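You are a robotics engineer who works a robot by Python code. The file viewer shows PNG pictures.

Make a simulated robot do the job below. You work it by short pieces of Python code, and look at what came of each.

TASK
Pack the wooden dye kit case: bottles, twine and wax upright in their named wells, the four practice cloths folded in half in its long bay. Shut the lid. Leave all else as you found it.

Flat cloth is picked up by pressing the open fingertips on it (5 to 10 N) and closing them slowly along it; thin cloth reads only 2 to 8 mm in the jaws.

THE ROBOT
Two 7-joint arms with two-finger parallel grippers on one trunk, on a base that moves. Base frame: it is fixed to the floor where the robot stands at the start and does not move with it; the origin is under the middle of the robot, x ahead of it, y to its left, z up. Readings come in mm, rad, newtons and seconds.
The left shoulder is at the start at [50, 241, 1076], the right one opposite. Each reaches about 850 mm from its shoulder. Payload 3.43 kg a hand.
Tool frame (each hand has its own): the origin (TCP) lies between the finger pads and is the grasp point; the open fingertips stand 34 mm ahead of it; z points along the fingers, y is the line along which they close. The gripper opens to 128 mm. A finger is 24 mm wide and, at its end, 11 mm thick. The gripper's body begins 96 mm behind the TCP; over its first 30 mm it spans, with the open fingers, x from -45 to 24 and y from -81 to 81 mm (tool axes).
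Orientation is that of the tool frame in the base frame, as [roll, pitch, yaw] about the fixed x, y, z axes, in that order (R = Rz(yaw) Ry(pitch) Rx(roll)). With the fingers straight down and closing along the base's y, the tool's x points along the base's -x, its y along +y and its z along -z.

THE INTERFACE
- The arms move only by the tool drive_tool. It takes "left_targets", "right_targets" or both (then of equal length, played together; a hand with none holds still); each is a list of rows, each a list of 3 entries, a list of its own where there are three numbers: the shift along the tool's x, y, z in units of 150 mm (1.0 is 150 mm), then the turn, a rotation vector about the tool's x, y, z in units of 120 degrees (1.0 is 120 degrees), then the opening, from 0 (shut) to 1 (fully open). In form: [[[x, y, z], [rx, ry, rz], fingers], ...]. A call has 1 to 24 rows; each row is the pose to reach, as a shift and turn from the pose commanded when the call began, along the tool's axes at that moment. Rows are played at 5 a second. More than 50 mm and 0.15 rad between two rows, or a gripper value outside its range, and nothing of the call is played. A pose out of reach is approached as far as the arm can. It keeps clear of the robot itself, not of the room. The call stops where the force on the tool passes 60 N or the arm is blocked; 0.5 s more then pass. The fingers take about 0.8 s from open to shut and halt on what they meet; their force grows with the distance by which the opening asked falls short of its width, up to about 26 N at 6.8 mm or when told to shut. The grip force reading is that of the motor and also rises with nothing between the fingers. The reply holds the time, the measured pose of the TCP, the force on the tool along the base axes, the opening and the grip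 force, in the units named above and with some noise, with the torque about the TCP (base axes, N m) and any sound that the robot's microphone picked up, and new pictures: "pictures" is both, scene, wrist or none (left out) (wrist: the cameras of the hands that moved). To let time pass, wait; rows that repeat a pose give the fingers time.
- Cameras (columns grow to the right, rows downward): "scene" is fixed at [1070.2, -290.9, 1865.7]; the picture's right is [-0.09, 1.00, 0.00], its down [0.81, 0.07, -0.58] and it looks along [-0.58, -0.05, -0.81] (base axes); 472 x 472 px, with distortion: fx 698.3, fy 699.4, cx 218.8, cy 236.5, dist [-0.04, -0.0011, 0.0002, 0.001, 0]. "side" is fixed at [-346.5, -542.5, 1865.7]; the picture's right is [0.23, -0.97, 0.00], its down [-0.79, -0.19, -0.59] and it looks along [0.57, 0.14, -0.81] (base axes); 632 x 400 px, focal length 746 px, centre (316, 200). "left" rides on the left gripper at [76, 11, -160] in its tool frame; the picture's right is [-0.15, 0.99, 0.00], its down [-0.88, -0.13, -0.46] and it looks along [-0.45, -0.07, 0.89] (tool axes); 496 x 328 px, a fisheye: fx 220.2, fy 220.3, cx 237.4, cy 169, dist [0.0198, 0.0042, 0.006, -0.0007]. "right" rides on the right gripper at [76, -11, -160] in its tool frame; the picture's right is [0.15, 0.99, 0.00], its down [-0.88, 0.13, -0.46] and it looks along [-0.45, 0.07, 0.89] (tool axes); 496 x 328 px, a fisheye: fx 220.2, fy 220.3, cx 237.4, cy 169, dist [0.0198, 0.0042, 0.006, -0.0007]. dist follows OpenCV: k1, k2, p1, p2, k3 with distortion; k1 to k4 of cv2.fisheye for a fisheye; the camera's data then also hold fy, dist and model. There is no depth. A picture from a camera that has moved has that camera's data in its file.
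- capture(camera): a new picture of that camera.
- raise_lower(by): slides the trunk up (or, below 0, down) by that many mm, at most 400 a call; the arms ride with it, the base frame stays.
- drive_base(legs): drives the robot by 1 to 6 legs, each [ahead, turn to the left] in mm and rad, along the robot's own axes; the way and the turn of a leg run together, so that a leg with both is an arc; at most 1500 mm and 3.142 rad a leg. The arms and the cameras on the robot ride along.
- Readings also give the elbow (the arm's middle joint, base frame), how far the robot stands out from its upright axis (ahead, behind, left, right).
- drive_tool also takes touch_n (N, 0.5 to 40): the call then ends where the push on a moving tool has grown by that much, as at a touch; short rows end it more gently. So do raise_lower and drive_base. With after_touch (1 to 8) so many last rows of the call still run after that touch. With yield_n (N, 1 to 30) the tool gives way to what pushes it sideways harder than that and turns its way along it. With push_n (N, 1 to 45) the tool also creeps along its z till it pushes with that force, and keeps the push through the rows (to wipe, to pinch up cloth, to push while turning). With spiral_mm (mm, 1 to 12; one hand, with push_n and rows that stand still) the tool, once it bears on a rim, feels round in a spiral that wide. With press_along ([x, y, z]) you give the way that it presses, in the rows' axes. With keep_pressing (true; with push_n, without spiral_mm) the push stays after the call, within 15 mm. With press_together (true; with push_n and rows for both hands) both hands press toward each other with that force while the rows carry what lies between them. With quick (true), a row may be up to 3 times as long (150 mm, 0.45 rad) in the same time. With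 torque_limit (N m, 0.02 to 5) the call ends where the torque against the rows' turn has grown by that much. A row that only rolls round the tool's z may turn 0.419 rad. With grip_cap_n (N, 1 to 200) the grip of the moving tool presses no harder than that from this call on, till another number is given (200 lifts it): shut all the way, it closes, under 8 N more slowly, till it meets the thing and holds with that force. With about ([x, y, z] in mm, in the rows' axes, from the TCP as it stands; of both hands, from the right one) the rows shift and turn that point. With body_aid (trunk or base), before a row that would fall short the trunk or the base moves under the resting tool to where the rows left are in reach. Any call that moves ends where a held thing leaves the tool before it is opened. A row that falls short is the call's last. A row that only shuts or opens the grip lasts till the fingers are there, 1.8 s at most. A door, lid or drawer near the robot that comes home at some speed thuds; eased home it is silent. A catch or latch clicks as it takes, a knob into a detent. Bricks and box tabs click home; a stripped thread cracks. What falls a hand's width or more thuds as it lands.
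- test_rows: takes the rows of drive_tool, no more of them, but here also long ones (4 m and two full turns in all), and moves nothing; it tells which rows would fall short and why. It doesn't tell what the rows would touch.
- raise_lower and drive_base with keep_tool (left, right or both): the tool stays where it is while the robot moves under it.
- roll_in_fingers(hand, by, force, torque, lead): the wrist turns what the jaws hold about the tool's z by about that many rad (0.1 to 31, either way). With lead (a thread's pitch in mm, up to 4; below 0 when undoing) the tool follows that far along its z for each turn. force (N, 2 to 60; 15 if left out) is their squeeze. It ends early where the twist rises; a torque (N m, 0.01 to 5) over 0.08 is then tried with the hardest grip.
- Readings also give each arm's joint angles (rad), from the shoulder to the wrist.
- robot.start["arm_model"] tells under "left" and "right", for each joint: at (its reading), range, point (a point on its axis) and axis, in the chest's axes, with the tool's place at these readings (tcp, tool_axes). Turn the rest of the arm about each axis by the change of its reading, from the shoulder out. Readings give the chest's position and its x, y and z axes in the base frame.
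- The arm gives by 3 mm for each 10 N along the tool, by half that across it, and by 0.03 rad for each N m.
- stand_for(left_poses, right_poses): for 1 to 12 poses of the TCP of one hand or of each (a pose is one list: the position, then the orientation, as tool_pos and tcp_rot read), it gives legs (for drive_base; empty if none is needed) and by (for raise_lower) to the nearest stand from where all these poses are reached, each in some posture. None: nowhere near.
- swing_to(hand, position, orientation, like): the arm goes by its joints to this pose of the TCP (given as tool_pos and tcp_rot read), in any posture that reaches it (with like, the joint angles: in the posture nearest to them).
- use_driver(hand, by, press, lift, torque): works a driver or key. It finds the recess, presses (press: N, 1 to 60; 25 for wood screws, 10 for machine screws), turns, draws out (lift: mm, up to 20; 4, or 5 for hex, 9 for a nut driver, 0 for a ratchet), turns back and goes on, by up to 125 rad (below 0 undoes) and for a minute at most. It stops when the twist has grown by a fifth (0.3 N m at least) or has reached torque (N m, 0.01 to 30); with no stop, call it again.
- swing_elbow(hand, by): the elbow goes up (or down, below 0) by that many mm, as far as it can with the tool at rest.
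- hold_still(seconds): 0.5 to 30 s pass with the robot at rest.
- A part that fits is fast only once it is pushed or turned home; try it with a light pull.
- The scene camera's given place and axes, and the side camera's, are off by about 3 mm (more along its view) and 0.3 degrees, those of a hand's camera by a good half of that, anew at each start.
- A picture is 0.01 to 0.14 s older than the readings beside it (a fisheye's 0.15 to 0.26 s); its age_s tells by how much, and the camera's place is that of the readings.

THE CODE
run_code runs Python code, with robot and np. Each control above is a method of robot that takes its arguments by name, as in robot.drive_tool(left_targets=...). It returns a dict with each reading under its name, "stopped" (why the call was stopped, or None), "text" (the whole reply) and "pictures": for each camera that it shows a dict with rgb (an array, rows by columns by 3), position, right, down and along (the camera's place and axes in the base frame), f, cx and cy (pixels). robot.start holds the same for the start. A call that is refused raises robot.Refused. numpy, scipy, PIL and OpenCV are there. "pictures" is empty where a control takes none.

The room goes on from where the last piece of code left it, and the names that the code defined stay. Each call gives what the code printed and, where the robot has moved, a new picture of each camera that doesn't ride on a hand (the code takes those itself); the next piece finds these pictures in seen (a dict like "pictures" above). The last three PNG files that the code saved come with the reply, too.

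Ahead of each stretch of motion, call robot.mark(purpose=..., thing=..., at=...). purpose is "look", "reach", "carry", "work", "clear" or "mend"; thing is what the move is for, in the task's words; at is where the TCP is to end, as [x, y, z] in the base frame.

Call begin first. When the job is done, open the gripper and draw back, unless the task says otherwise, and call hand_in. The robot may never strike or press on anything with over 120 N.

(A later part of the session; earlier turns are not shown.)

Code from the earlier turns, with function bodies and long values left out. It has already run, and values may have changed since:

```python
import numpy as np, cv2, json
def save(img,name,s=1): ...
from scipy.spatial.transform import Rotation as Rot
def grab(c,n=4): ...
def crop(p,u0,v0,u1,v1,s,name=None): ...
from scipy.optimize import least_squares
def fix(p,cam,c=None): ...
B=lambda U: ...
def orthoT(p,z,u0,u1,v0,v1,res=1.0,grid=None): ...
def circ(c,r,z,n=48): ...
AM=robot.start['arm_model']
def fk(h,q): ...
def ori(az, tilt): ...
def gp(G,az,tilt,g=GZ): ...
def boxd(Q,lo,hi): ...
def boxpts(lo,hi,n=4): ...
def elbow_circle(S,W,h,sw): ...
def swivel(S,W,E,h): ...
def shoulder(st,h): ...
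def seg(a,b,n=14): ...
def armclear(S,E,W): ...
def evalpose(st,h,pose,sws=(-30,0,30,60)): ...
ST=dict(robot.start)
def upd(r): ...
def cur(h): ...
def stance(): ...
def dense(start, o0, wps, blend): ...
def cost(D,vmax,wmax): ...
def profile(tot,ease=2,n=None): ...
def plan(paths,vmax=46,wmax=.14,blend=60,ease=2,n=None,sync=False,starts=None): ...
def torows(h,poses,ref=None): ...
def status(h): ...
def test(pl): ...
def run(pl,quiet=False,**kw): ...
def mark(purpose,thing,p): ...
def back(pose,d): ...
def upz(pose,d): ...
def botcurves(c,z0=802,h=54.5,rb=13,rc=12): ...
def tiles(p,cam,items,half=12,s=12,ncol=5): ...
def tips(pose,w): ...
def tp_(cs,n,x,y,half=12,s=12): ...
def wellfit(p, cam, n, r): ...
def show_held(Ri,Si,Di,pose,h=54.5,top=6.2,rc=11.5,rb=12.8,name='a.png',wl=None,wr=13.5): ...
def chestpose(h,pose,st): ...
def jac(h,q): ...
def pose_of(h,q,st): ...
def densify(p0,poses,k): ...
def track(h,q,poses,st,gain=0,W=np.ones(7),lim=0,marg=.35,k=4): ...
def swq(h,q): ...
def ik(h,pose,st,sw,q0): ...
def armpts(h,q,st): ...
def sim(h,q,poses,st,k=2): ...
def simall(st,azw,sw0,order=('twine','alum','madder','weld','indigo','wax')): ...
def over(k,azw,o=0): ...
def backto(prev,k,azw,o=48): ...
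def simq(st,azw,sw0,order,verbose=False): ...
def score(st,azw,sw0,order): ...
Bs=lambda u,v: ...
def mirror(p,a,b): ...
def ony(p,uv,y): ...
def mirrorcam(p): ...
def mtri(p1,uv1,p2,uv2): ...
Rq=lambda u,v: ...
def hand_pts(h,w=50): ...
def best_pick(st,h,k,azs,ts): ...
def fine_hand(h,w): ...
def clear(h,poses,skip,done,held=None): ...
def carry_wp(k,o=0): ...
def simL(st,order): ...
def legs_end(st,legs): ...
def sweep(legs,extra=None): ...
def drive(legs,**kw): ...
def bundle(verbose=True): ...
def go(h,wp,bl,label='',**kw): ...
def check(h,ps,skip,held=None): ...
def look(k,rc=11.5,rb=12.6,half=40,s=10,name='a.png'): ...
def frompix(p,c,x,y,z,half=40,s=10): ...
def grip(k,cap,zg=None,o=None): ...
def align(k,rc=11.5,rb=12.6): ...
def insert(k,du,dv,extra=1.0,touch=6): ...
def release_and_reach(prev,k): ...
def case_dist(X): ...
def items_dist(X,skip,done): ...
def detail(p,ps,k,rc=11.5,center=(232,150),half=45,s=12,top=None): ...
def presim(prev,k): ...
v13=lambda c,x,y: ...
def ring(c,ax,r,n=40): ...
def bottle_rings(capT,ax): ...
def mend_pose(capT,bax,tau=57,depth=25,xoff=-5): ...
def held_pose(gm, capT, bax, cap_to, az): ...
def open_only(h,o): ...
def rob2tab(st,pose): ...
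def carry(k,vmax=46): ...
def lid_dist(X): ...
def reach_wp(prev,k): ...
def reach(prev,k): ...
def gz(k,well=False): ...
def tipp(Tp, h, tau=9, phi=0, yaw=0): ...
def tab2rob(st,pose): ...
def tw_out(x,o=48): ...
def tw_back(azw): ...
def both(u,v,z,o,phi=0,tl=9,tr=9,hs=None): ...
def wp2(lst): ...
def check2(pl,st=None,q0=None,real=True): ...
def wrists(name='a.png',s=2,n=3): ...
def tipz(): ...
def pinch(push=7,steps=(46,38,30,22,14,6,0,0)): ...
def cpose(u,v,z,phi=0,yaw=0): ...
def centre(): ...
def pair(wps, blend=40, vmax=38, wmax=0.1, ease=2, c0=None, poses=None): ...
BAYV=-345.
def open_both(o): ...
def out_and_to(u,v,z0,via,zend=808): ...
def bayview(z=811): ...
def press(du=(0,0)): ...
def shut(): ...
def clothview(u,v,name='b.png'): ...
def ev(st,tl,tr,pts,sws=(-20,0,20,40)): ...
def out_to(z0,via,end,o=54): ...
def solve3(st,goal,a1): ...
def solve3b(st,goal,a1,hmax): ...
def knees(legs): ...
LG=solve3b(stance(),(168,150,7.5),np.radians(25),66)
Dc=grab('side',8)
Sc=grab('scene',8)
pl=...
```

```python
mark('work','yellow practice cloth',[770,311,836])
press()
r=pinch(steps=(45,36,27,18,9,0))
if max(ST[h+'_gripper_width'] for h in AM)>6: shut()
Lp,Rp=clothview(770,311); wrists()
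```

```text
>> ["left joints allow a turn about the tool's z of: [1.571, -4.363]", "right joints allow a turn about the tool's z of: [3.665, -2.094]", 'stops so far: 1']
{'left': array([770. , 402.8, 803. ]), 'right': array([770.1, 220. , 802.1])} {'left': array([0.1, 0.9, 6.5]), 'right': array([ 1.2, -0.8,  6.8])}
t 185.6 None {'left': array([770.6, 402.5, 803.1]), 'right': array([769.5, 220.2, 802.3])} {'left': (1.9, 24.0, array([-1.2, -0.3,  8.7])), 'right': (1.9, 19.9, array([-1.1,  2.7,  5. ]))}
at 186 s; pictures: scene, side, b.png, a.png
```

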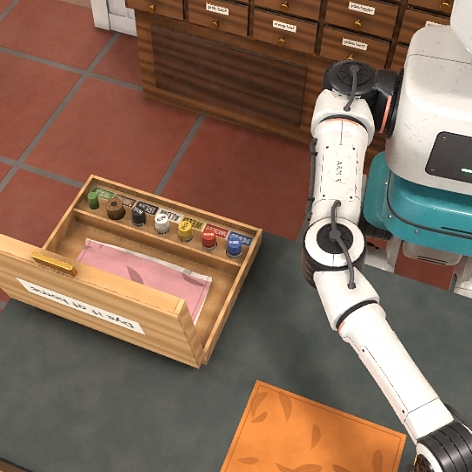

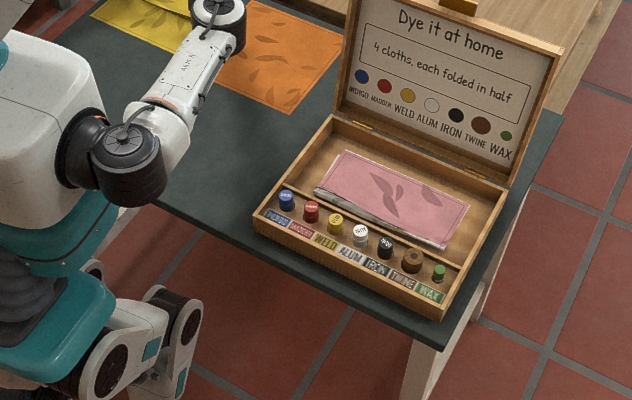

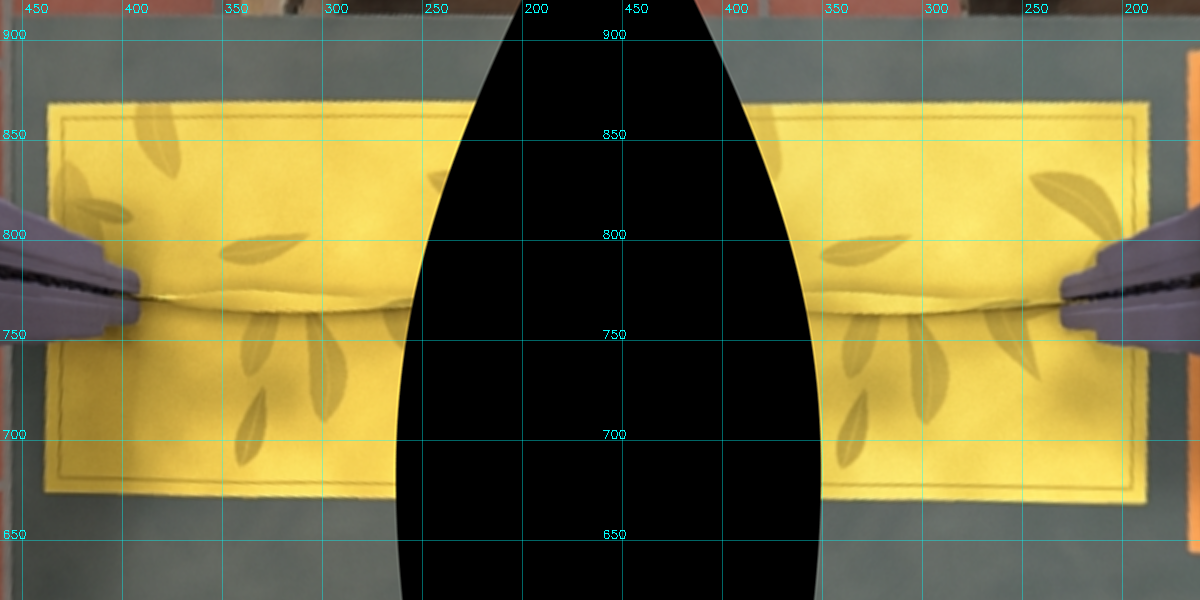

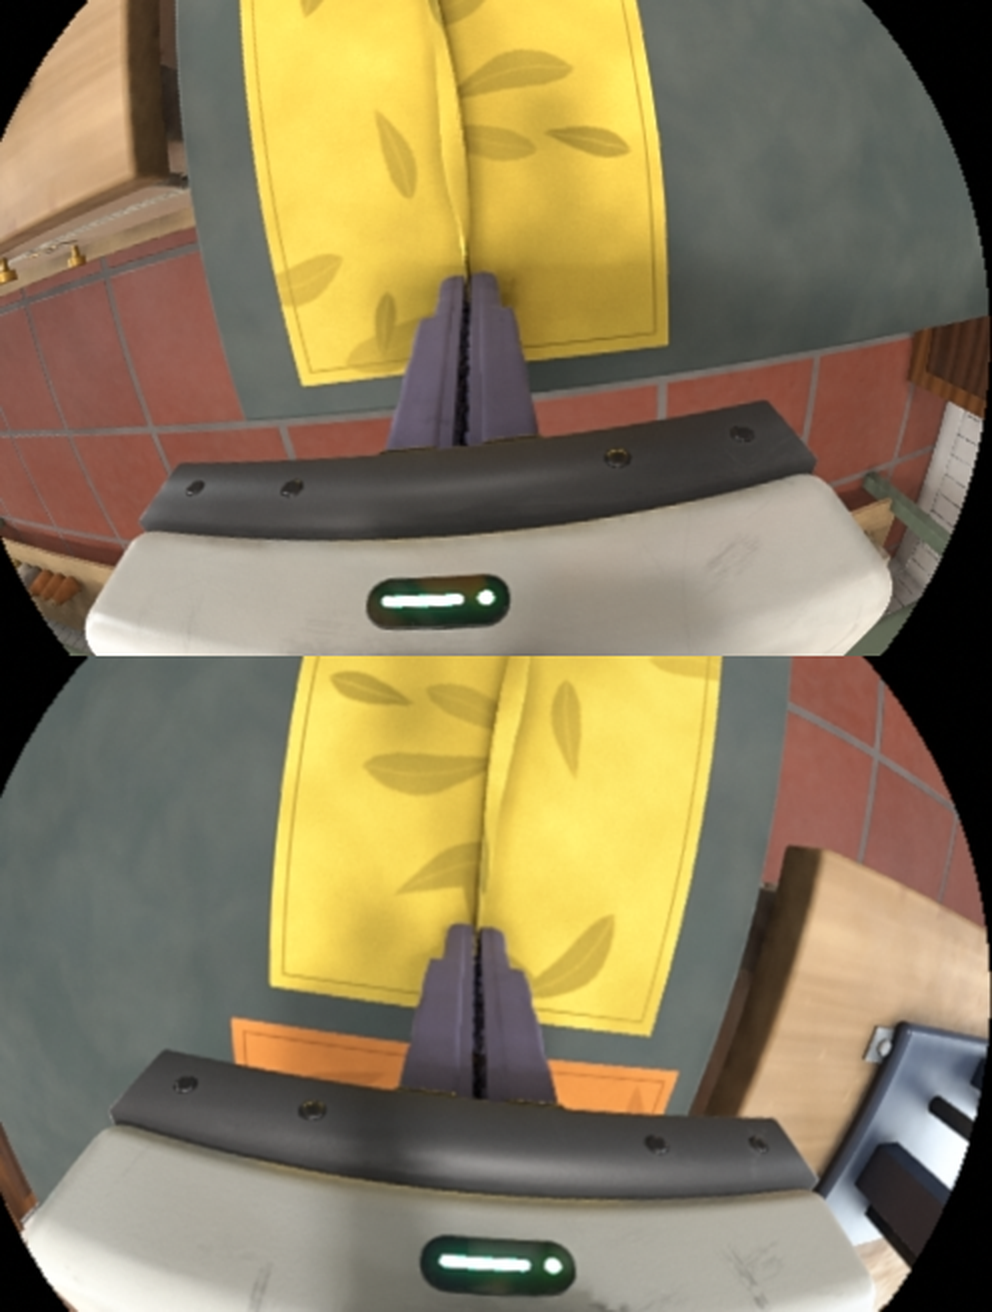

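```python
def both2(u,v,z,o,phi=0,tl=9,tr=9,yaw=0,hs=None):
    b=both(0,0,0,o,phi,tl,tr,hs); Rz=Rot.from_euler('z',yaw,degrees=True).as_matrix()
    return {h:(Rz@b[h][0]+[u,v,z],Rz@b[h][1],o) for h in b}
def ride(pose,st0,st1):
    Rz=Rot.from_euler('z',st1[2]-st0[2],degrees=True).as_matrix()
    return (Rz@(pose[0]-[st0[0],st0[1],0])+[st1[0],st1[1],0],Rz@pose[1])
def lay_pts(dz=0,uend=515):
    return [(638,BAYV,926+dz,18),(638,BAYV,913+dz,19),(615,BAYV,902+dz,19),(590,BAYV,890+dz,18),(566,BAYV,875+dz,16),(542,BAYV,854+dz,15),(uend,BAYV,828+dz,14)]
hs=np.linalg.norm(tipz()['left']-tipz()['right'])/2; print(hs)
p1=plan(wp2([both2(768,311.3,905,0,0,11,7,0,hs),both2(715,290,968,0,2,11,7,5,hs),both2(600,215,974,0,3,11,7,14,hs)]),blend=[30,60],vmax=30,wmax=.1,sync=True)
q1=check2(p1)
st0=stance()
for hd,tl,tr in [(-28,11,7),(-28,14,4),(-26,14,4),(-28,17,1),(-30,14,4)]:
    st1=(*legs_end(st0,[[-6,np.radians(hd-st0[2])]]),st0[3]); print('---',np.round(st1,1),tl,tr)
    s={h:ride(p1[h][-1],st0,st1) for h in AM}
    p2=plan(wp2([both2(580,-190,974,0,8,(11+tl)/2,(7+tr)/2,-6,hs),both2(610,BAYV,966,0,13,tl,tr,0,hs),both2(616,BAYV,944,0,15,tl,tr,0,hs)]),blend=[90,25],vmax=34,wmax=.1,sync=True,starts=s)
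    q2=check2(p2,st1,q1,False)
    p3=plan(wp2([both2(u,v,z,0,f,tl,tr,0,hs) for u,v,z,f in lay_pts(4)]),blend=8,vmax=13,sync=True,starts={h:p2[h][-1][:2] for h in AM})
    q3=check2(p3,st1,q2,False)
```

```text
91.15253699157255
left n=14 arm 502 hand 430 lim 0.41(j6) sw 10..13 end 13 err 0 | lid 430 case 10 items 509 held 999 reach 404..591 [2.12, 0.66, -1.73, 1.83, -1.1, 1.44, -0.31]
right n=14 arm 106 hand 244 lim 0.24(j6) sw -6..-5 end -6 err 0 | lid 244 case 10 items 364 held 999 reach 442..593 [1.78, 0.5, -1.32, 1.66, -1.34, 1.76, -0.47]
every row is in reach
--- [ 159.1  149.4  -28.  1077.9] 11 7
left n=12 arm 118 hand 34 lim 0.00(j2) sw 14..28 end 28 err 19 | lid 45 case 99 items 169 held 999 reach 407..603 [1.92, -0.4, -1.86, 0.5, -1.26, 1.41, -0.19]
right n=12 arm 129 hand 34 lim 0.17(j4) sw -13..-6 end -13 err 0 | lid 46 case 100 items 130 held 999 reach 446..611 [1.75, 0.36, -1.38, 0.32, -1.52, 1.64, -2.08]
left n=17 arm 105 hand 9 lim 0.00(j2) sw 28..30 end 28 err 14 | lid 21 case 21 items 31 held 999 reach 558..601 [1.83, -0.39, -1.9, 0.97, -1.41, 1.23, 0.26]
right n=17 arm 113 hand 10 lim 0.20(j4) sw -13..-7 end -7 err 0 | lid 21 case 21 items 28 held 999 reach 525..610 [1.49, 0.91, -1.38, 1.2, -1.49, 1.45, -1.79]
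--- [ 159.1  149.4  -28.  1077.9] 14 4
left n=12 arm 125 hand 33 lim 0.07(j2) sw 14..28 end 28 err 0 | lid 45 case 99 items 169 held 999 reach 407..590 [1.94, -0.33, -1.85, 0.68, -1.28, 1.33, -0.12]
right n=12 arm 130 hand 34 lim 0.24(j6) sw -12..-6 end -12 err 0 | lid 46 case 101 items 130 held 999 reach 446..602 [1.74, 0.44, -1.39, 0.52, -1.54, 1.61, -1.96]
left n=17 arm 109 hand 9 lim 0.06(j2) sw 28..31 end 29 err 0 | lid 20 case 20 items 31 held 999 reach 544..588 [1.85, -0.35, -1.92, 1.07, -1.43, 1.16, 0.31]
right n=17 arm 114 hand 10 lim 0.41(j6) sw -12..-6 end -6 err 0 | lid 21 case 22 items 28 held 999 reach 515..602 [1.5, 0.93, -1.41, 1.27, -1.54, 1.43, -1.73]
--- [ 159.1  149.3  -26.  1077.9] 14 4
left n=12 arm 124 hand 33 lim 0.00(j2) sw 14..28 end 28 err 4 | lid 45 case 99 items 169 held 999 reach 408..597 [1.93, -0.4, -1.84, 0.58, -1.27, 1.34, -0.17]
right n=12 arm 130 hand 34 lim 0.24(j6) sw -12..-6 end -12 err 0 | lid 46 case 101 items 135 held 999 reach 445..595 [1.73, 0.53, -1.39, 0.64, -1.54, 1.62, -1.91]
left n=17 arm 109 hand 9 lim 0.00(j2) sw 28..30 end 29 err 1 | lid 20 case 20 items 31 held 999 reach 551..596 [1.84, -0.39, -1.91, 1.02, -1.43, 1.16, 0.27]
right n=17 arm 114 hand 10 lim 0.40(j6) sw -12..-6 end -6 err 0 | lid 21 case 22 items 28 held 999 reach 508..594 [1.5, 0.99, -1.4, 1.31, -1.53, 1.43, -1.72]
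--- [ 159.1  149.4  -28.  1077.9] 17 1
left n=12 arm 123 hand 33 lim 0.14(j2) sw 14..28 end 28 err 0 | lid 45 case 98 items 169 held 999 reach 407..577 [1.95, -0.26, -1.84, 0.82, -1.3, 1.26, -0.06]
right n=12 arm 131 hand 34 lim 0.23(j6) sw -10..-6 end -10 err 0 | lid 46 case 101 items 130 held 999 reach 446..594 [1.74, 0.48, -1.41, 0.65, -1.57, 1.59, -1.88]
left n=17 arm 107 hand 9 lim 0.10(j2) sw 28..31 end 30 err 0 | lid 20 case 19 items 31 held 999 reach 531..576 [1.86, -0.3, -1.93, 1.16, -1.47, 1.09, 0.36]
right n=17 arm 115 hand 10 lim 0.43(j6) sw -11..-5 end -5 err 0 | lid 22 case 23 items 28 held 999 reach 505..593 [1.52, 0.94, -1.43, 1.33, -1.58, 1.41, -1.68]
--- [ 159.2  149.5  -30.  1077.9] 14 4
left n=12 arm 125 hand 33 lim 0.14(j2) sw 14..28 end 28 err 0 | lid 45 case 99 items 169 held 999 reach 406..583 [1.95, -0.27, -1.86, 0.77, -1.28, 1.32, -0.07]
right n=12 arm 130 hand 34 lim 0.22(j4) sw -11..-6 end -11 err 0 | lid 46 case 101 items 124 held 999 reach 447..610 [1.75, 0.32, -1.4, 0.35, -1.54, 1.61, -2.05]
left n=17 arm 109 hand 9 lim 0.10(j2) sw 28..31 end 30 err 0 | lid 20 case 20 items 31 held 999 reach 537..581 [1.86, -0.3, -1.93, 1.12, -1.44, 1.15, 0.34]
right n=17 arm 114 hand 10 lim 0.25(j4) sw -12..-7 end -7 err 0 | lid 21 case 22 items 28 held 999 reach 523..609 [1.51, 0.86, -1.41, 1.22, -1.54, 1.43, -1.75]
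at 186 s; pictures: scene, side
```

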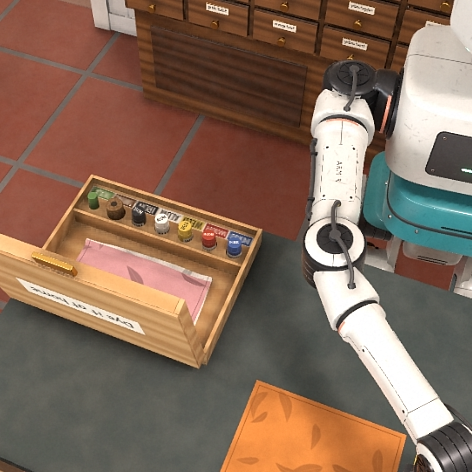

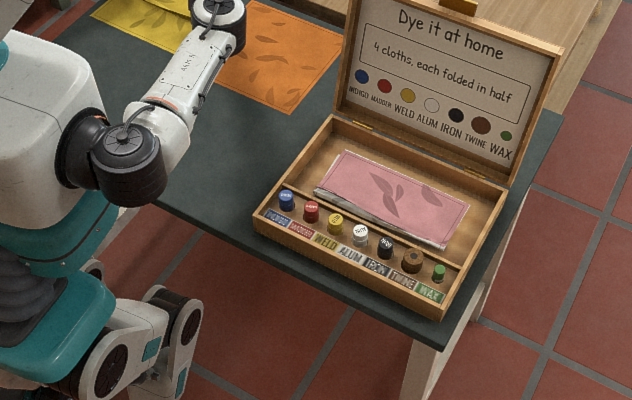

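```python
def back_turn_in(st,goal):
    a=np.radians(goal[2]-st[2])
    s=least_squares(lambda x:(legs_end(st,[[-x[0],0],[0,a],[x[1],0]])-np.array(goal))[:2],[90,90]); return [[float(-s.x[0]),0],[0,float(a)],[float(s.x[1]),0]]
def back_arc(st,goal):
    a=np.radians(goal[2]-st[2])
    s=least_squares(lambda x:(legs_end(st,[[-x[0],0],[x[1],a]])-np.array(goal))[:2],[90,90]); return [[float(-s.x[0]),0],[float(s.x[1]),float(a)]]
for goal in [(163,100,-24),(163,100,-26),(163,90,-24)]:
    LG=back_turn_in(st0,goal); print('---',goal,np.round(LG,2).tolist(),np.round(back_arc(st0,goal),2).tolist()); st1=(*goal,st0[3]); tl,tr=11,7
    s={h:ride(p1[h][-1],st0,st1) for h in AM}
    p2=plan(wp2([both2(580,-200,974,0,8,tl,tr,-6,hs),both2(610,BAYV,966,0,13,tl,tr,0,hs),both2(616,BAYV,944,0,15,tl,tr,0,hs)]),blend=[90,25],vmax=34,wmax=.1,sync=True,starts=s)
    q2=check2(p2,st1,q1,False)
    p3=plan(wp2([both2(u,v,z,0,f,tl,tr,0,hs) for u,v,z,f in lay_pts(4)]),blend=8,vmax=13,sync=True,starts={h:p2[h][-1][:2] for h in AM})
    q3=check2(p3,st1,q2,False)
for st1 in [(168,100,-3,1078),(168,90,-3,1078)]:
  for tl,tr in [(18,0),(16,2),(20,-2)]:
    print(st1,tl,tr,ev(st1,tl,tr,[(770,41.4,802,0),(768,41,905,0)],(-10,)))
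```

```text
--- (163, 100, -24) [[-86.56, 0.0], [0.0, -0.55], [91.86, 0.0]] [[-178.41, 0.0], [179.12, -0.55]]
left n=11 arm 127 hand 34 lim 0.12(j2) sw 14..30 end 30 err 0 | lid 45 case 99 items 169 held 999 reach 407..572 [1.99, -0.28, -1.84, 0.87, -1.26, 1.35, -0.06]
right n=11 arm 129 hand 34 lim 0.24(j6) sw -13..-6 end -13 err 0 | lid 46 case 100 items 136 held 999 reach 444..563 [1.7, 0.68, -1.35, 0.96, -1.5, 1.63, -1.71]
left n=17 arm 111 hand 9 lim 0.08(j2) sw 30..32 end 31 err 0 | lid 21 case 21 items 31 held 999 reach 523..570 [1.9, -0.32, -1.91, 1.22, -1.42, 1.18, 0.35]
right n=17 arm 113 hand 10 lim 0.39(j6) sw -13..-6 end -6 err 0 | lid 21 case 21 items 28 held 999 reach 473..562 [1.47, 1.08, -1.38, 1.5, -1.5, 1.42, -1.59]
--- (163, 100, -26) [[-80.72, 0.0], [0.0, -0.58], [86.92, 0.0]] [[-167.64, 0.0], [168.92, -0.58]]
left n=11 arm 127 hand 34 lim 0.18(j2) sw 14..30 end 30 err 0 | lid 45 case 99 items 169 held 999 reach 406..565 [2.0, -0.22, -1.85, 0.93, -1.27, 1.34, -0.02]
right n=11 arm 129 hand 34 lim 0.24(j6) sw -13..-6 end -13 err 0 | lid 46 case 100 items 130 held 999 reach 445..571 [1.7, 0.61, -1.36, 0.89, -1.5, 1.63, -1.73]
left n=17 arm 111 hand 9 lim 0.12(j2) sw 30..32 end 31 err 0 | lid 21 case 21 items 31 held 999 reach 516..563 [1.91, -0.28, -1.92, 1.26, -1.42, 1.17, 0.38]
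right n=17 arm 113 hand 10 lim 0.39(j6) sw -13..-7 end -7 err 0 | lid 21 case 21 items 28 held 999 reach 480..570 [1.47, 1.02, -1.38, 1.47, -1.51, 1.43, -1.6]
--- (163, 90, -24) [[-104.14, 0.0], [0.0, -0.55], [110.95, 0.0]] [[-215.08, 0.0], [216.34, -0.55]]
left n=11 arm 127 hand 34 lim 0.17(j2) sw 14..30 end 30 err 0 | lid 45 case 99 items 169 held 999 reach 407..563 [2.01, -0.23, -1.84, 0.94, -1.27, 1.34, -0.03]
right n=11 arm 129 hand 34 lim 0.24(j6) sw -13..-6 end -13 err 0 | lid 46 case 100 items 135 held 999 reach 444..557 [1.7, 0.69, -1.35, 1.0, -1.5, 1.63, -1.67]
left n=17 arm 111 hand 9 lim 0.11(j2) sw 30..32 end 31 err 0 | lid 21 case 21 items 31 held 999 reach 513..561 [1.91, -0.29, -1.91, 1.28, -1.42, 1.17, 0.37]
right n=17 arm 113 hand 10 lim 0.39(j6) sw -13..-6 end -6 err 0 | lid 21 case 21 items 28 held 999 reach 466..556 [1.46, 1.08, -1.38, 1.54, -1.51, 1.42, -1.56]
(168, 100, -3, 1078) 18 0 l sw-10 m0.43(j6) cl334 | reach 557
      | r sw-10 m0.21(j6) cl26 | reach 578
     
(168, 100, -3, 1078) 16 2 l sw-10 m0.41(j6) cl325 | reach 560
      | r sw-10 m0.23(j6) cl18 | reach 577
     
(168, 100, -3, 1078) 20 -2 l sw-10 m0.46(j6) cl343 | reach 555
      | r sw-10 m0.20(j6) cl33 | reach 580
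     
(168, 90, -3, 1078) 18 0 l sw-10 m0.43(j6) cl334 | reach 555
      | r sw-10 m0.21(j6) cl25 | reach 580
     
(168, 90, -3, 1078) 16 2 l sw-10 m0.40(j6) cl325 | reach 558
      | r sw-10 m0.23(j6) cl17 | reach 579
     
(168, 90, -3, 1078) 20 -2 l sw-10 m0.46(j6) cl343 | reach 553
      | r sw-10 m0.20(j6) cl32 | reach 582
at 186 s; pictures: none, as the robot has not moved
```

```python
mark('carry','yellow practice cloth',[515,BAYV,865])
p1=plan(wp2([both2(768,311.3,905,0,0,11,7,0,hs),both2(715,290,970,0,2,11,7,5,hs),both2(600,215,977,0,3,11,7,14,hs)]),blend=[30,60],vmax=28,wmax=.1,sync=True)
r=run(p1)
Lp,Rp=wrists()
LG=back_arc(stance(),(163,100,-26)); print(LG,knees(LG)); sweep(LG)
```

```text
t 189.0 stopped: None | stance [ 166.   148.6    7.3 1077. ]
left tcp [ 573.3  309.4 1006. ] G [575.9 304.9 980. ] F [-0.1 -0.3 -0.9] w 1.9 grip 23.9 
    q [2.11, 0.66, -1.71, 1.84, -1.11, 1.45, -0.3] elbow [ 382.9  596.4 1205. ] swivel 12 reach 402 armclear 502
    err [-1.3  0.1 -4.3] [0.22, -0.02, -0.26]
right tcp [ 622.4  121.6 1008.6] G [622.7 125.2 982.3] F [1.  2.5 1.1] w 1.9 grip 20.2 
    q [1.81, 0.51, -1.36, 1.65, -1.31, 1.74, -0.48] elbow [ 533.  -181.6 1148. ] swivel -4 reach 444 armclear 115
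    err [ 1.  -0.5 -2.1] [0.12, 0.45, -0.18]
   >> ["left joints allow a turn about the tool's z of: [2.793, -3.84]", "right joints allow a turn about the tool's z of: [4.014, -2.443]", 'stops so far: 1']
[[-169.0265254129966, 0], [169.2233847697919, -0.5813353150243579]] 61.52621314791661
sweep (hand-lid, hand-other, arm-lid) {'left': array([165., 169., 228.]), 'right': array([113., 126., 115.])} body reaches u=328 end [163. 100. -26.]
at 189 s; pictures: scene, side, a.png
```

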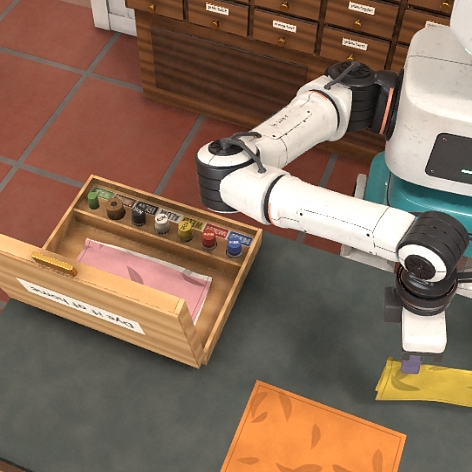

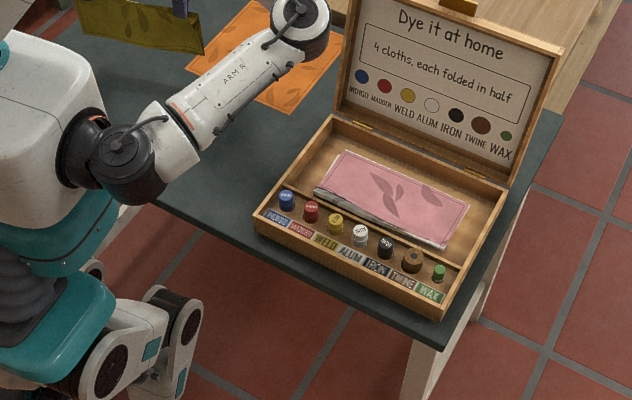

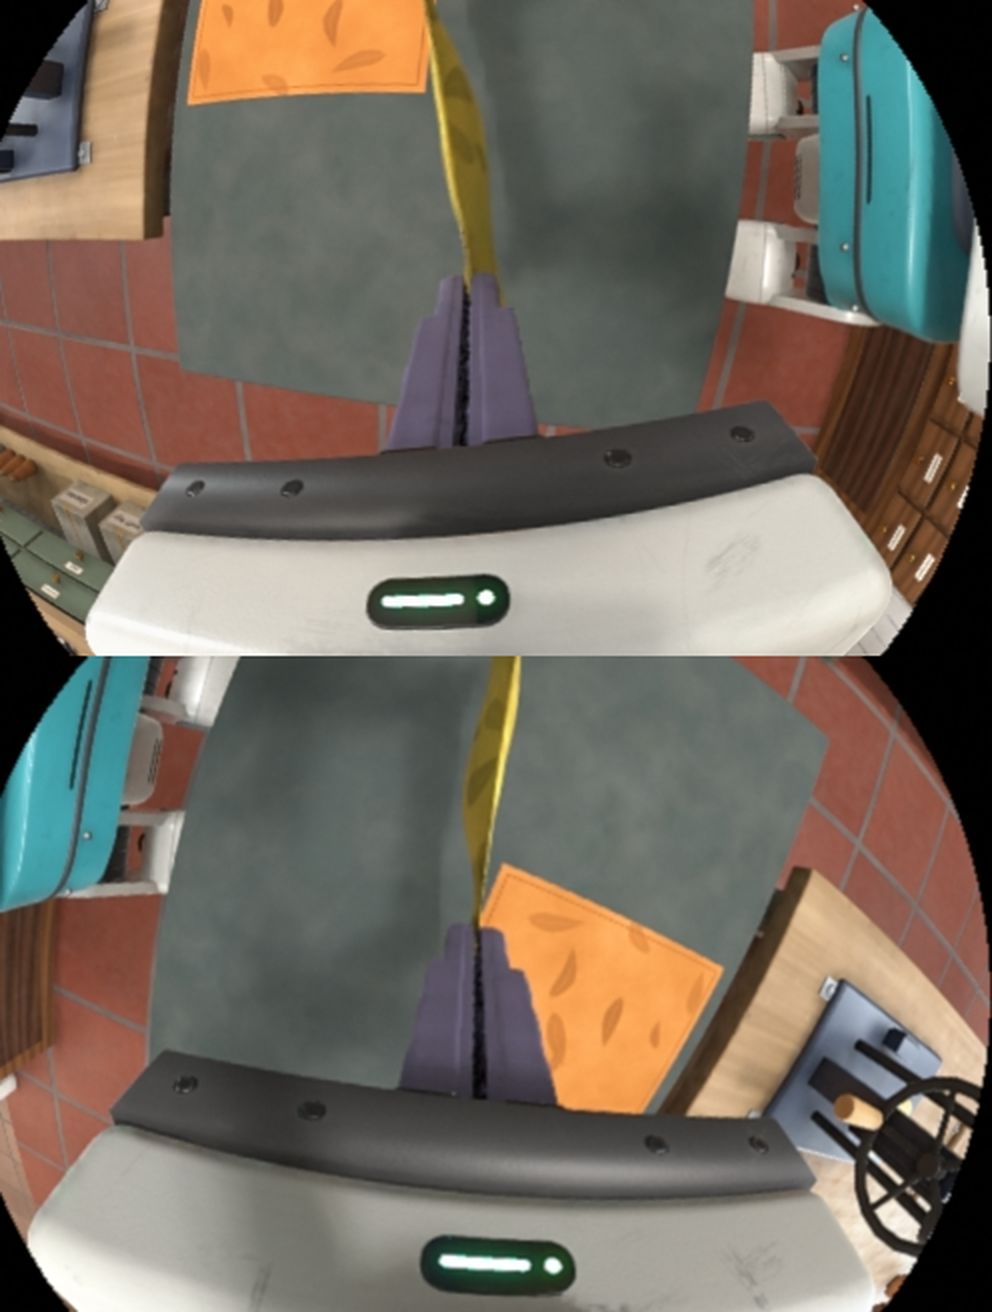

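```python
r=drive(LG)
print(centre()[0],tipz())
hs=np.linalg.norm(tipz()['left']-tipz()['right'])/2; print(hs)
p2=plan(wp2([both2(580,-200,974,0,8,11,7,-6,hs),both2(610,BAYV,966,0,12,11,7,0,hs),both2(616,BAYV,944,0,14,11,7,0,hs)]),blend=[90,25],vmax=32,wmax=.1,sync=True)
q2=check2(p2)
Lp,Rp=wrists()
```

```text
t 192.8 stopped: None | stance [ 159.6  100.7  -25.8 1077.1] stands out [510.0, 280.0, 480.0, 440.0]
   >> ['stops so far: 1']
[559.4 -81.  973.2] {'left': array([588.8,   6.2, 972.5]), 'right': array([ 530. , -168.2,  973.9])}
92.02548560045743
left n=12 arm 124 hand 33 lim 0.18(j2) sw 13..28 end 28 err 0 | lid 45 case 99 items 170 held 999 reach 405..569 [1.99, -0.22, -1.83, 0.9, -1.27, 1.36, -0.05]
right n=12 arm 126 hand 34 lim 0.26(j6) sw -11..-4 end -11 err 0 | lid 46 case 100 items 129 held 999 reach 446..577 [1.73, 0.58, -1.4, 0.83, -1.48, 1.63, -1.76]
every row is in reach
at 193 s; pictures: scene, side, a.png
```

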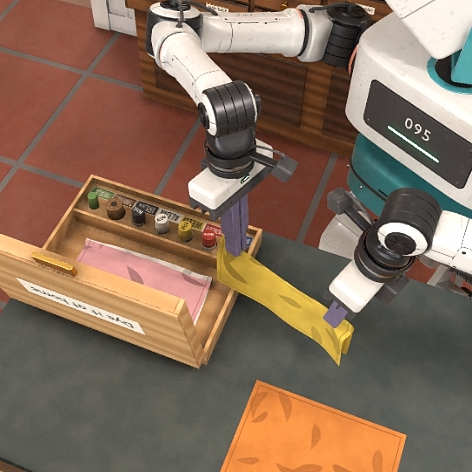

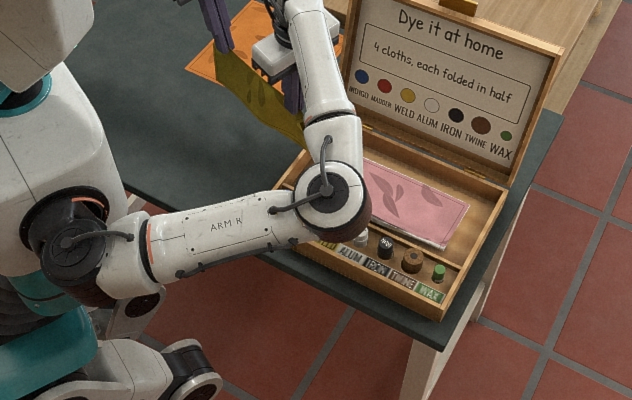

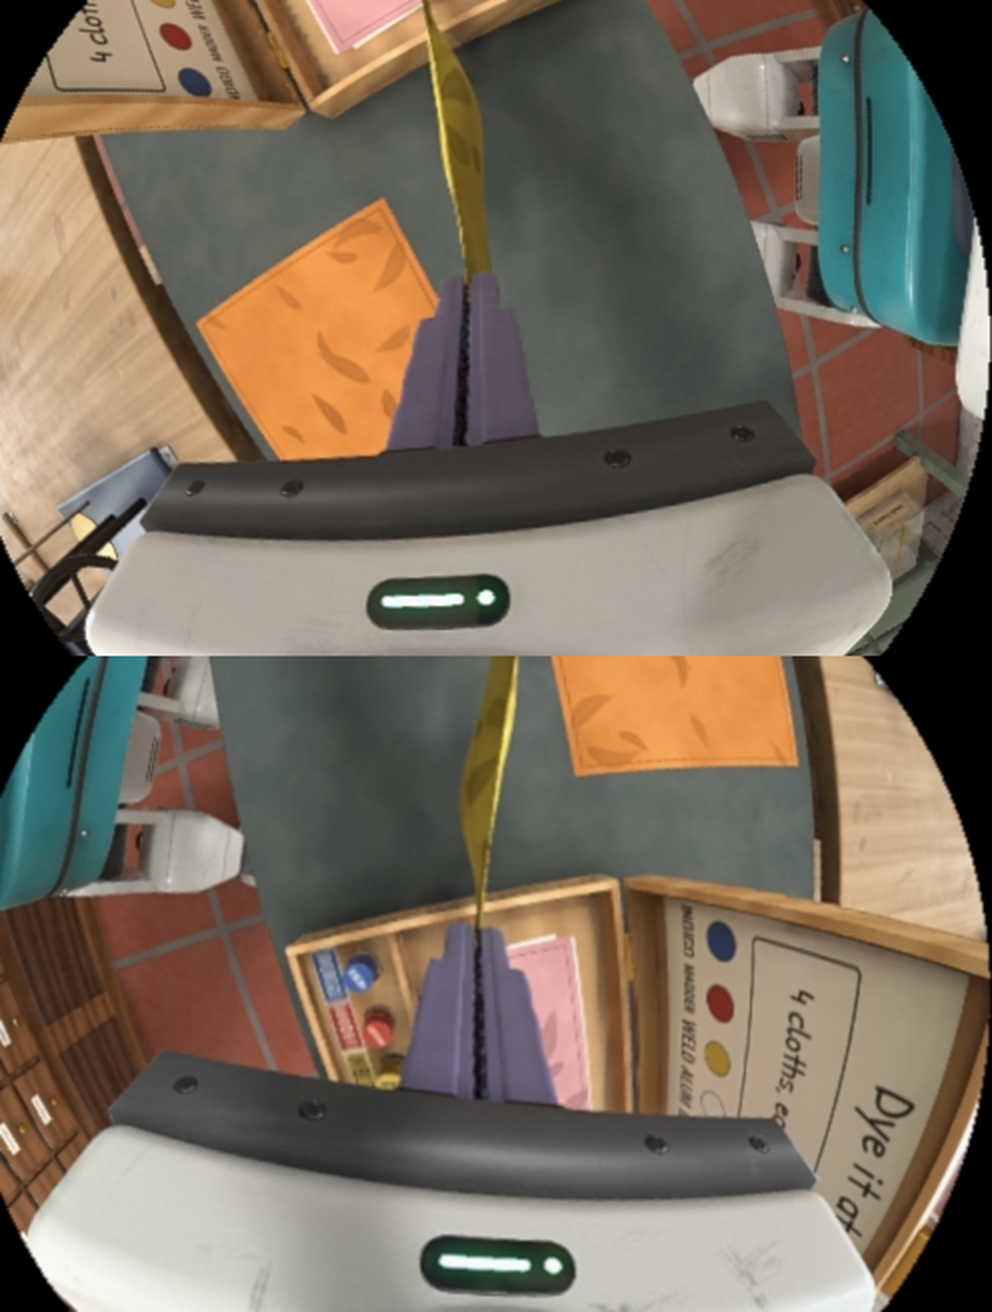

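```python
r=run(p2,quiet=True); print(centre()[0],tipz())
Lp,Rp=wrists()
Dc=grab('side',4); save(Dc['rgb'][60:330,300:600],'c.png',4)
```

```text
>> ["left joints allow a turn about the tool's z of: [2.967, -2.793]", "right joints allow a turn about the tool's z of: [4.712, -1.222]", 'stops so far: 1']
[ 616.3 -344.6  944. ] {'left': array([ 616. , -252.8,  944.1]), 'right': array([ 616.5, -436.3,  943.9])}
at 197 s; pictures: scene, side, a.png, c.png
```

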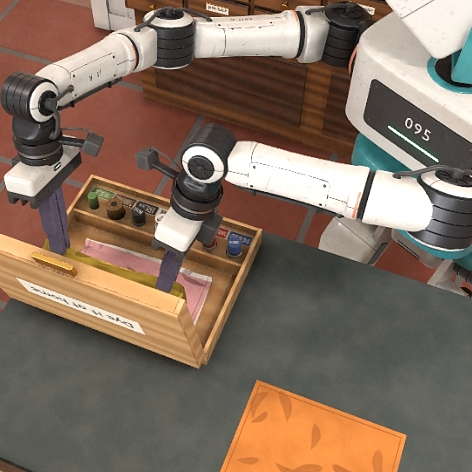

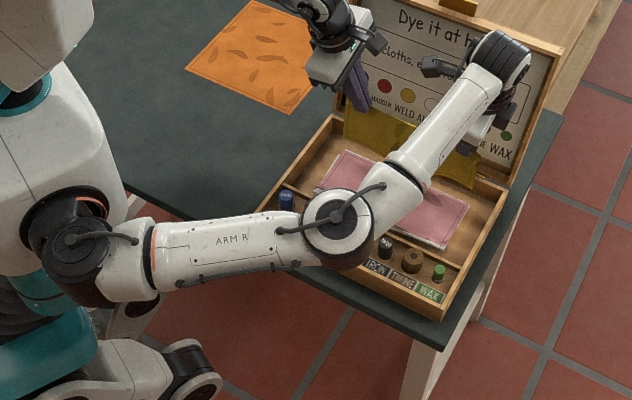

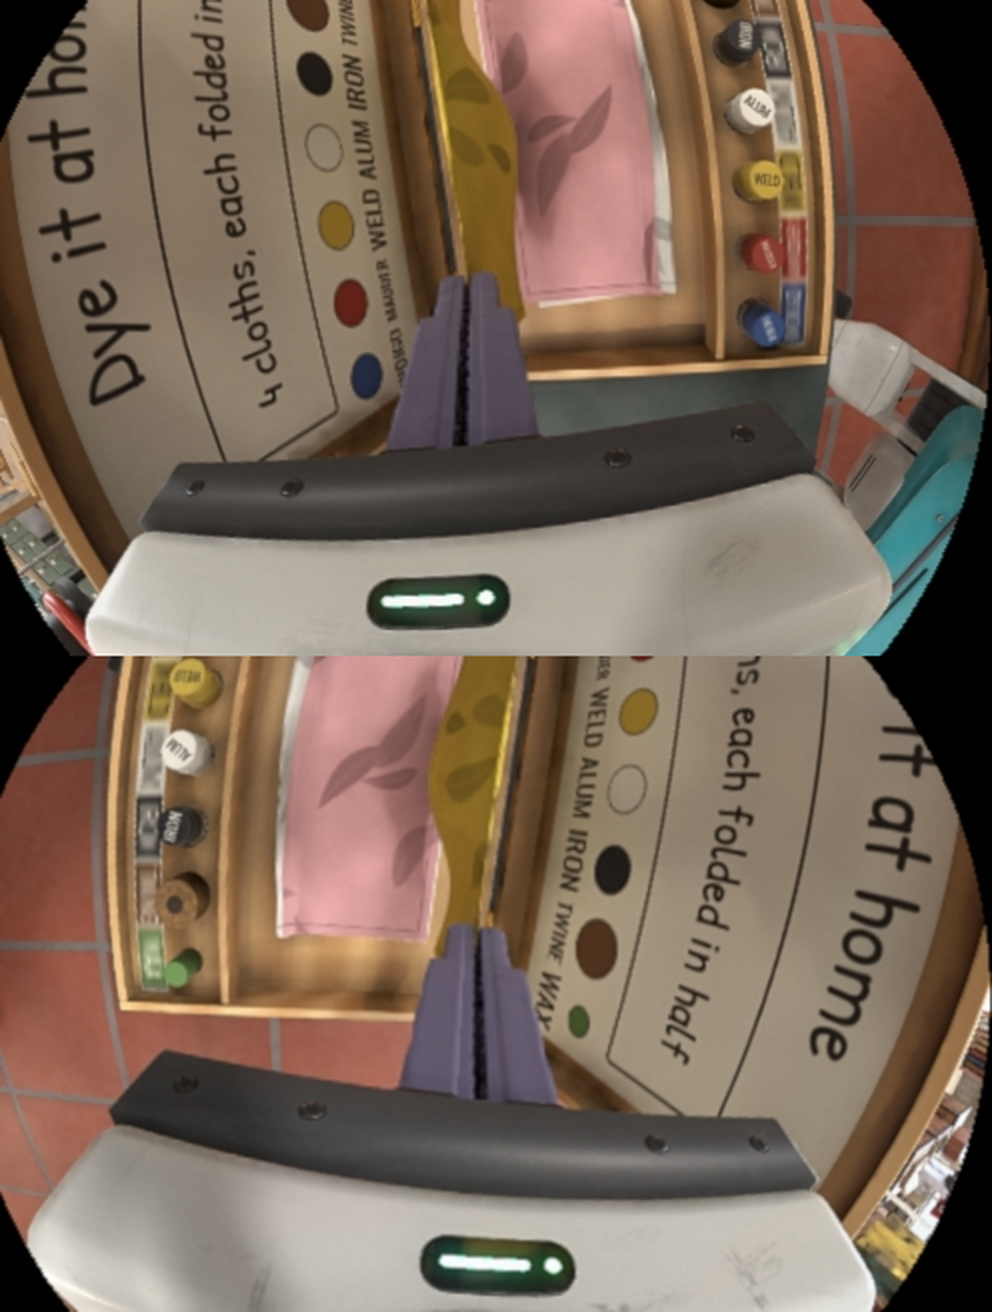

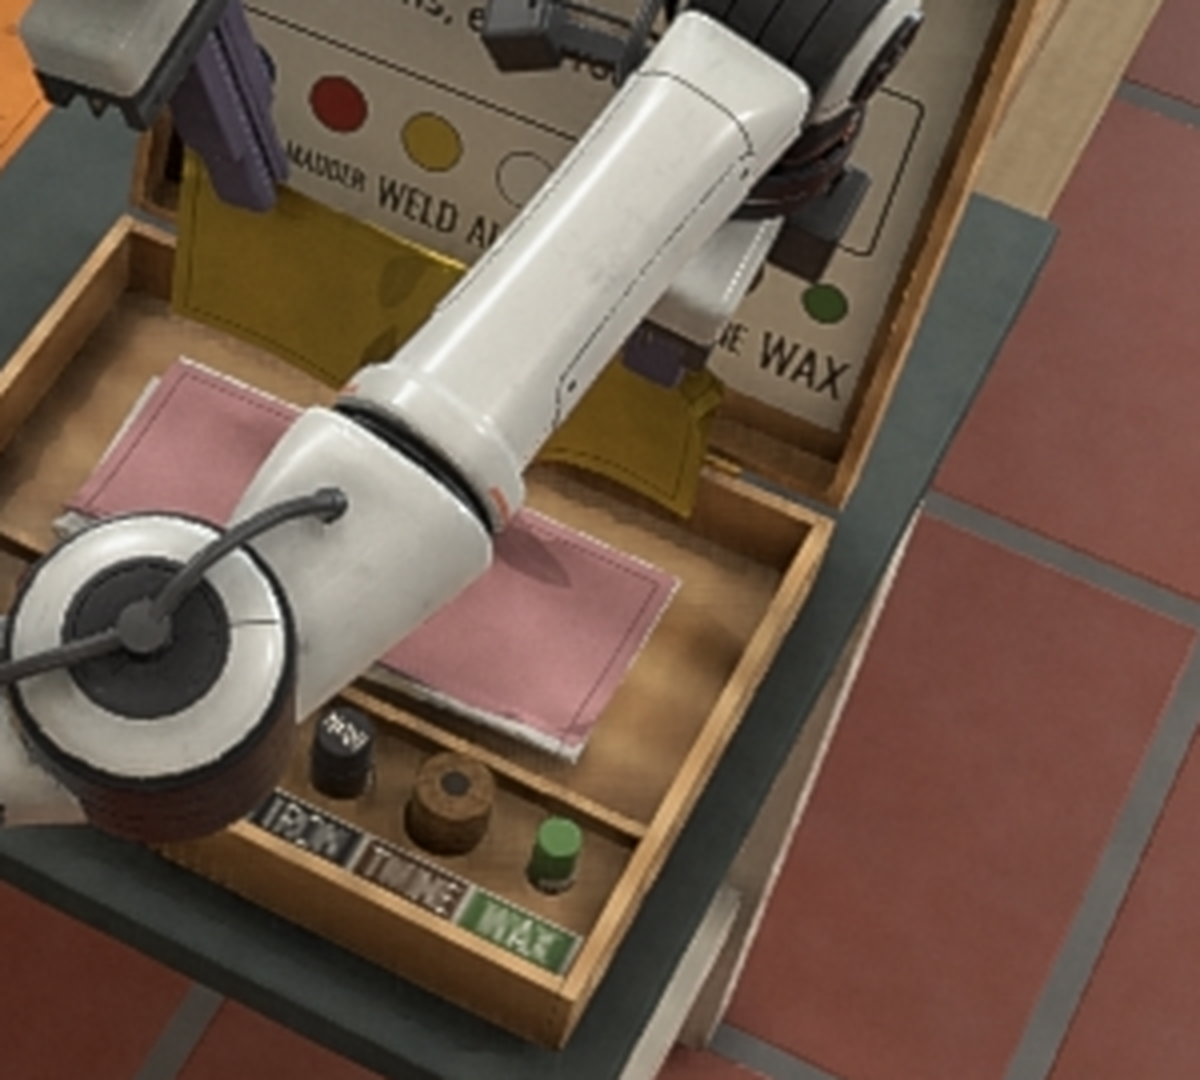

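```python
pts=[(622,BAYV,931,15),(639,BAYV,923,18),(639,BAYV,913,19),(615,BAYV,903,19),(590,BAYV,891,18),(566,BAYV,877,16)]
p3=plan(wp2([both2(u,v,z,0,f,11,7,0,hs) for u,v,z,f in pts]),blend=8,vmax=12,wmax=.1,sync=True)
check2(p3)
r=run(p3,quiet=True); print(centre()[0],tipz())
Lp,Rp=wrists()
Dc=grab('side',4); save(Dc['rgb'][60:330,300:600],'c.png',4)
```

```text
left n=12 arm 107 hand 6 lim 0.17(j2) sw 27..30 end 30 err 0 | lid 18 case 60 items 95 held 999 reach 533..566 [1.94, -0.23, -1.88, 1.16, -1.4, 1.25, 0.22]
right n=12 arm 109 hand 7 lim 0.37(j6) sw -13..-10 end -10 err 0 | lid 18 case 61 items 94 held 999 reach 517..573 [1.55, 0.86, -1.34, 1.25, -1.51, 1.5, -1.64]
every row is in reach
   >> ["left joints allow a turn about the tool's z of: [3.142, -1.92]", "right joints allow a turn about the tool's z of: [4.538, -1.222]", 'stops so far: 1']
[ 566.  -345.2  876.4] {'left': array([ 566.3, -253.2,  876.2]), 'right': array([ 565.8, -437.3,  876.6])}
at 200 s; pictures: scene, side, a.png, c.png
```

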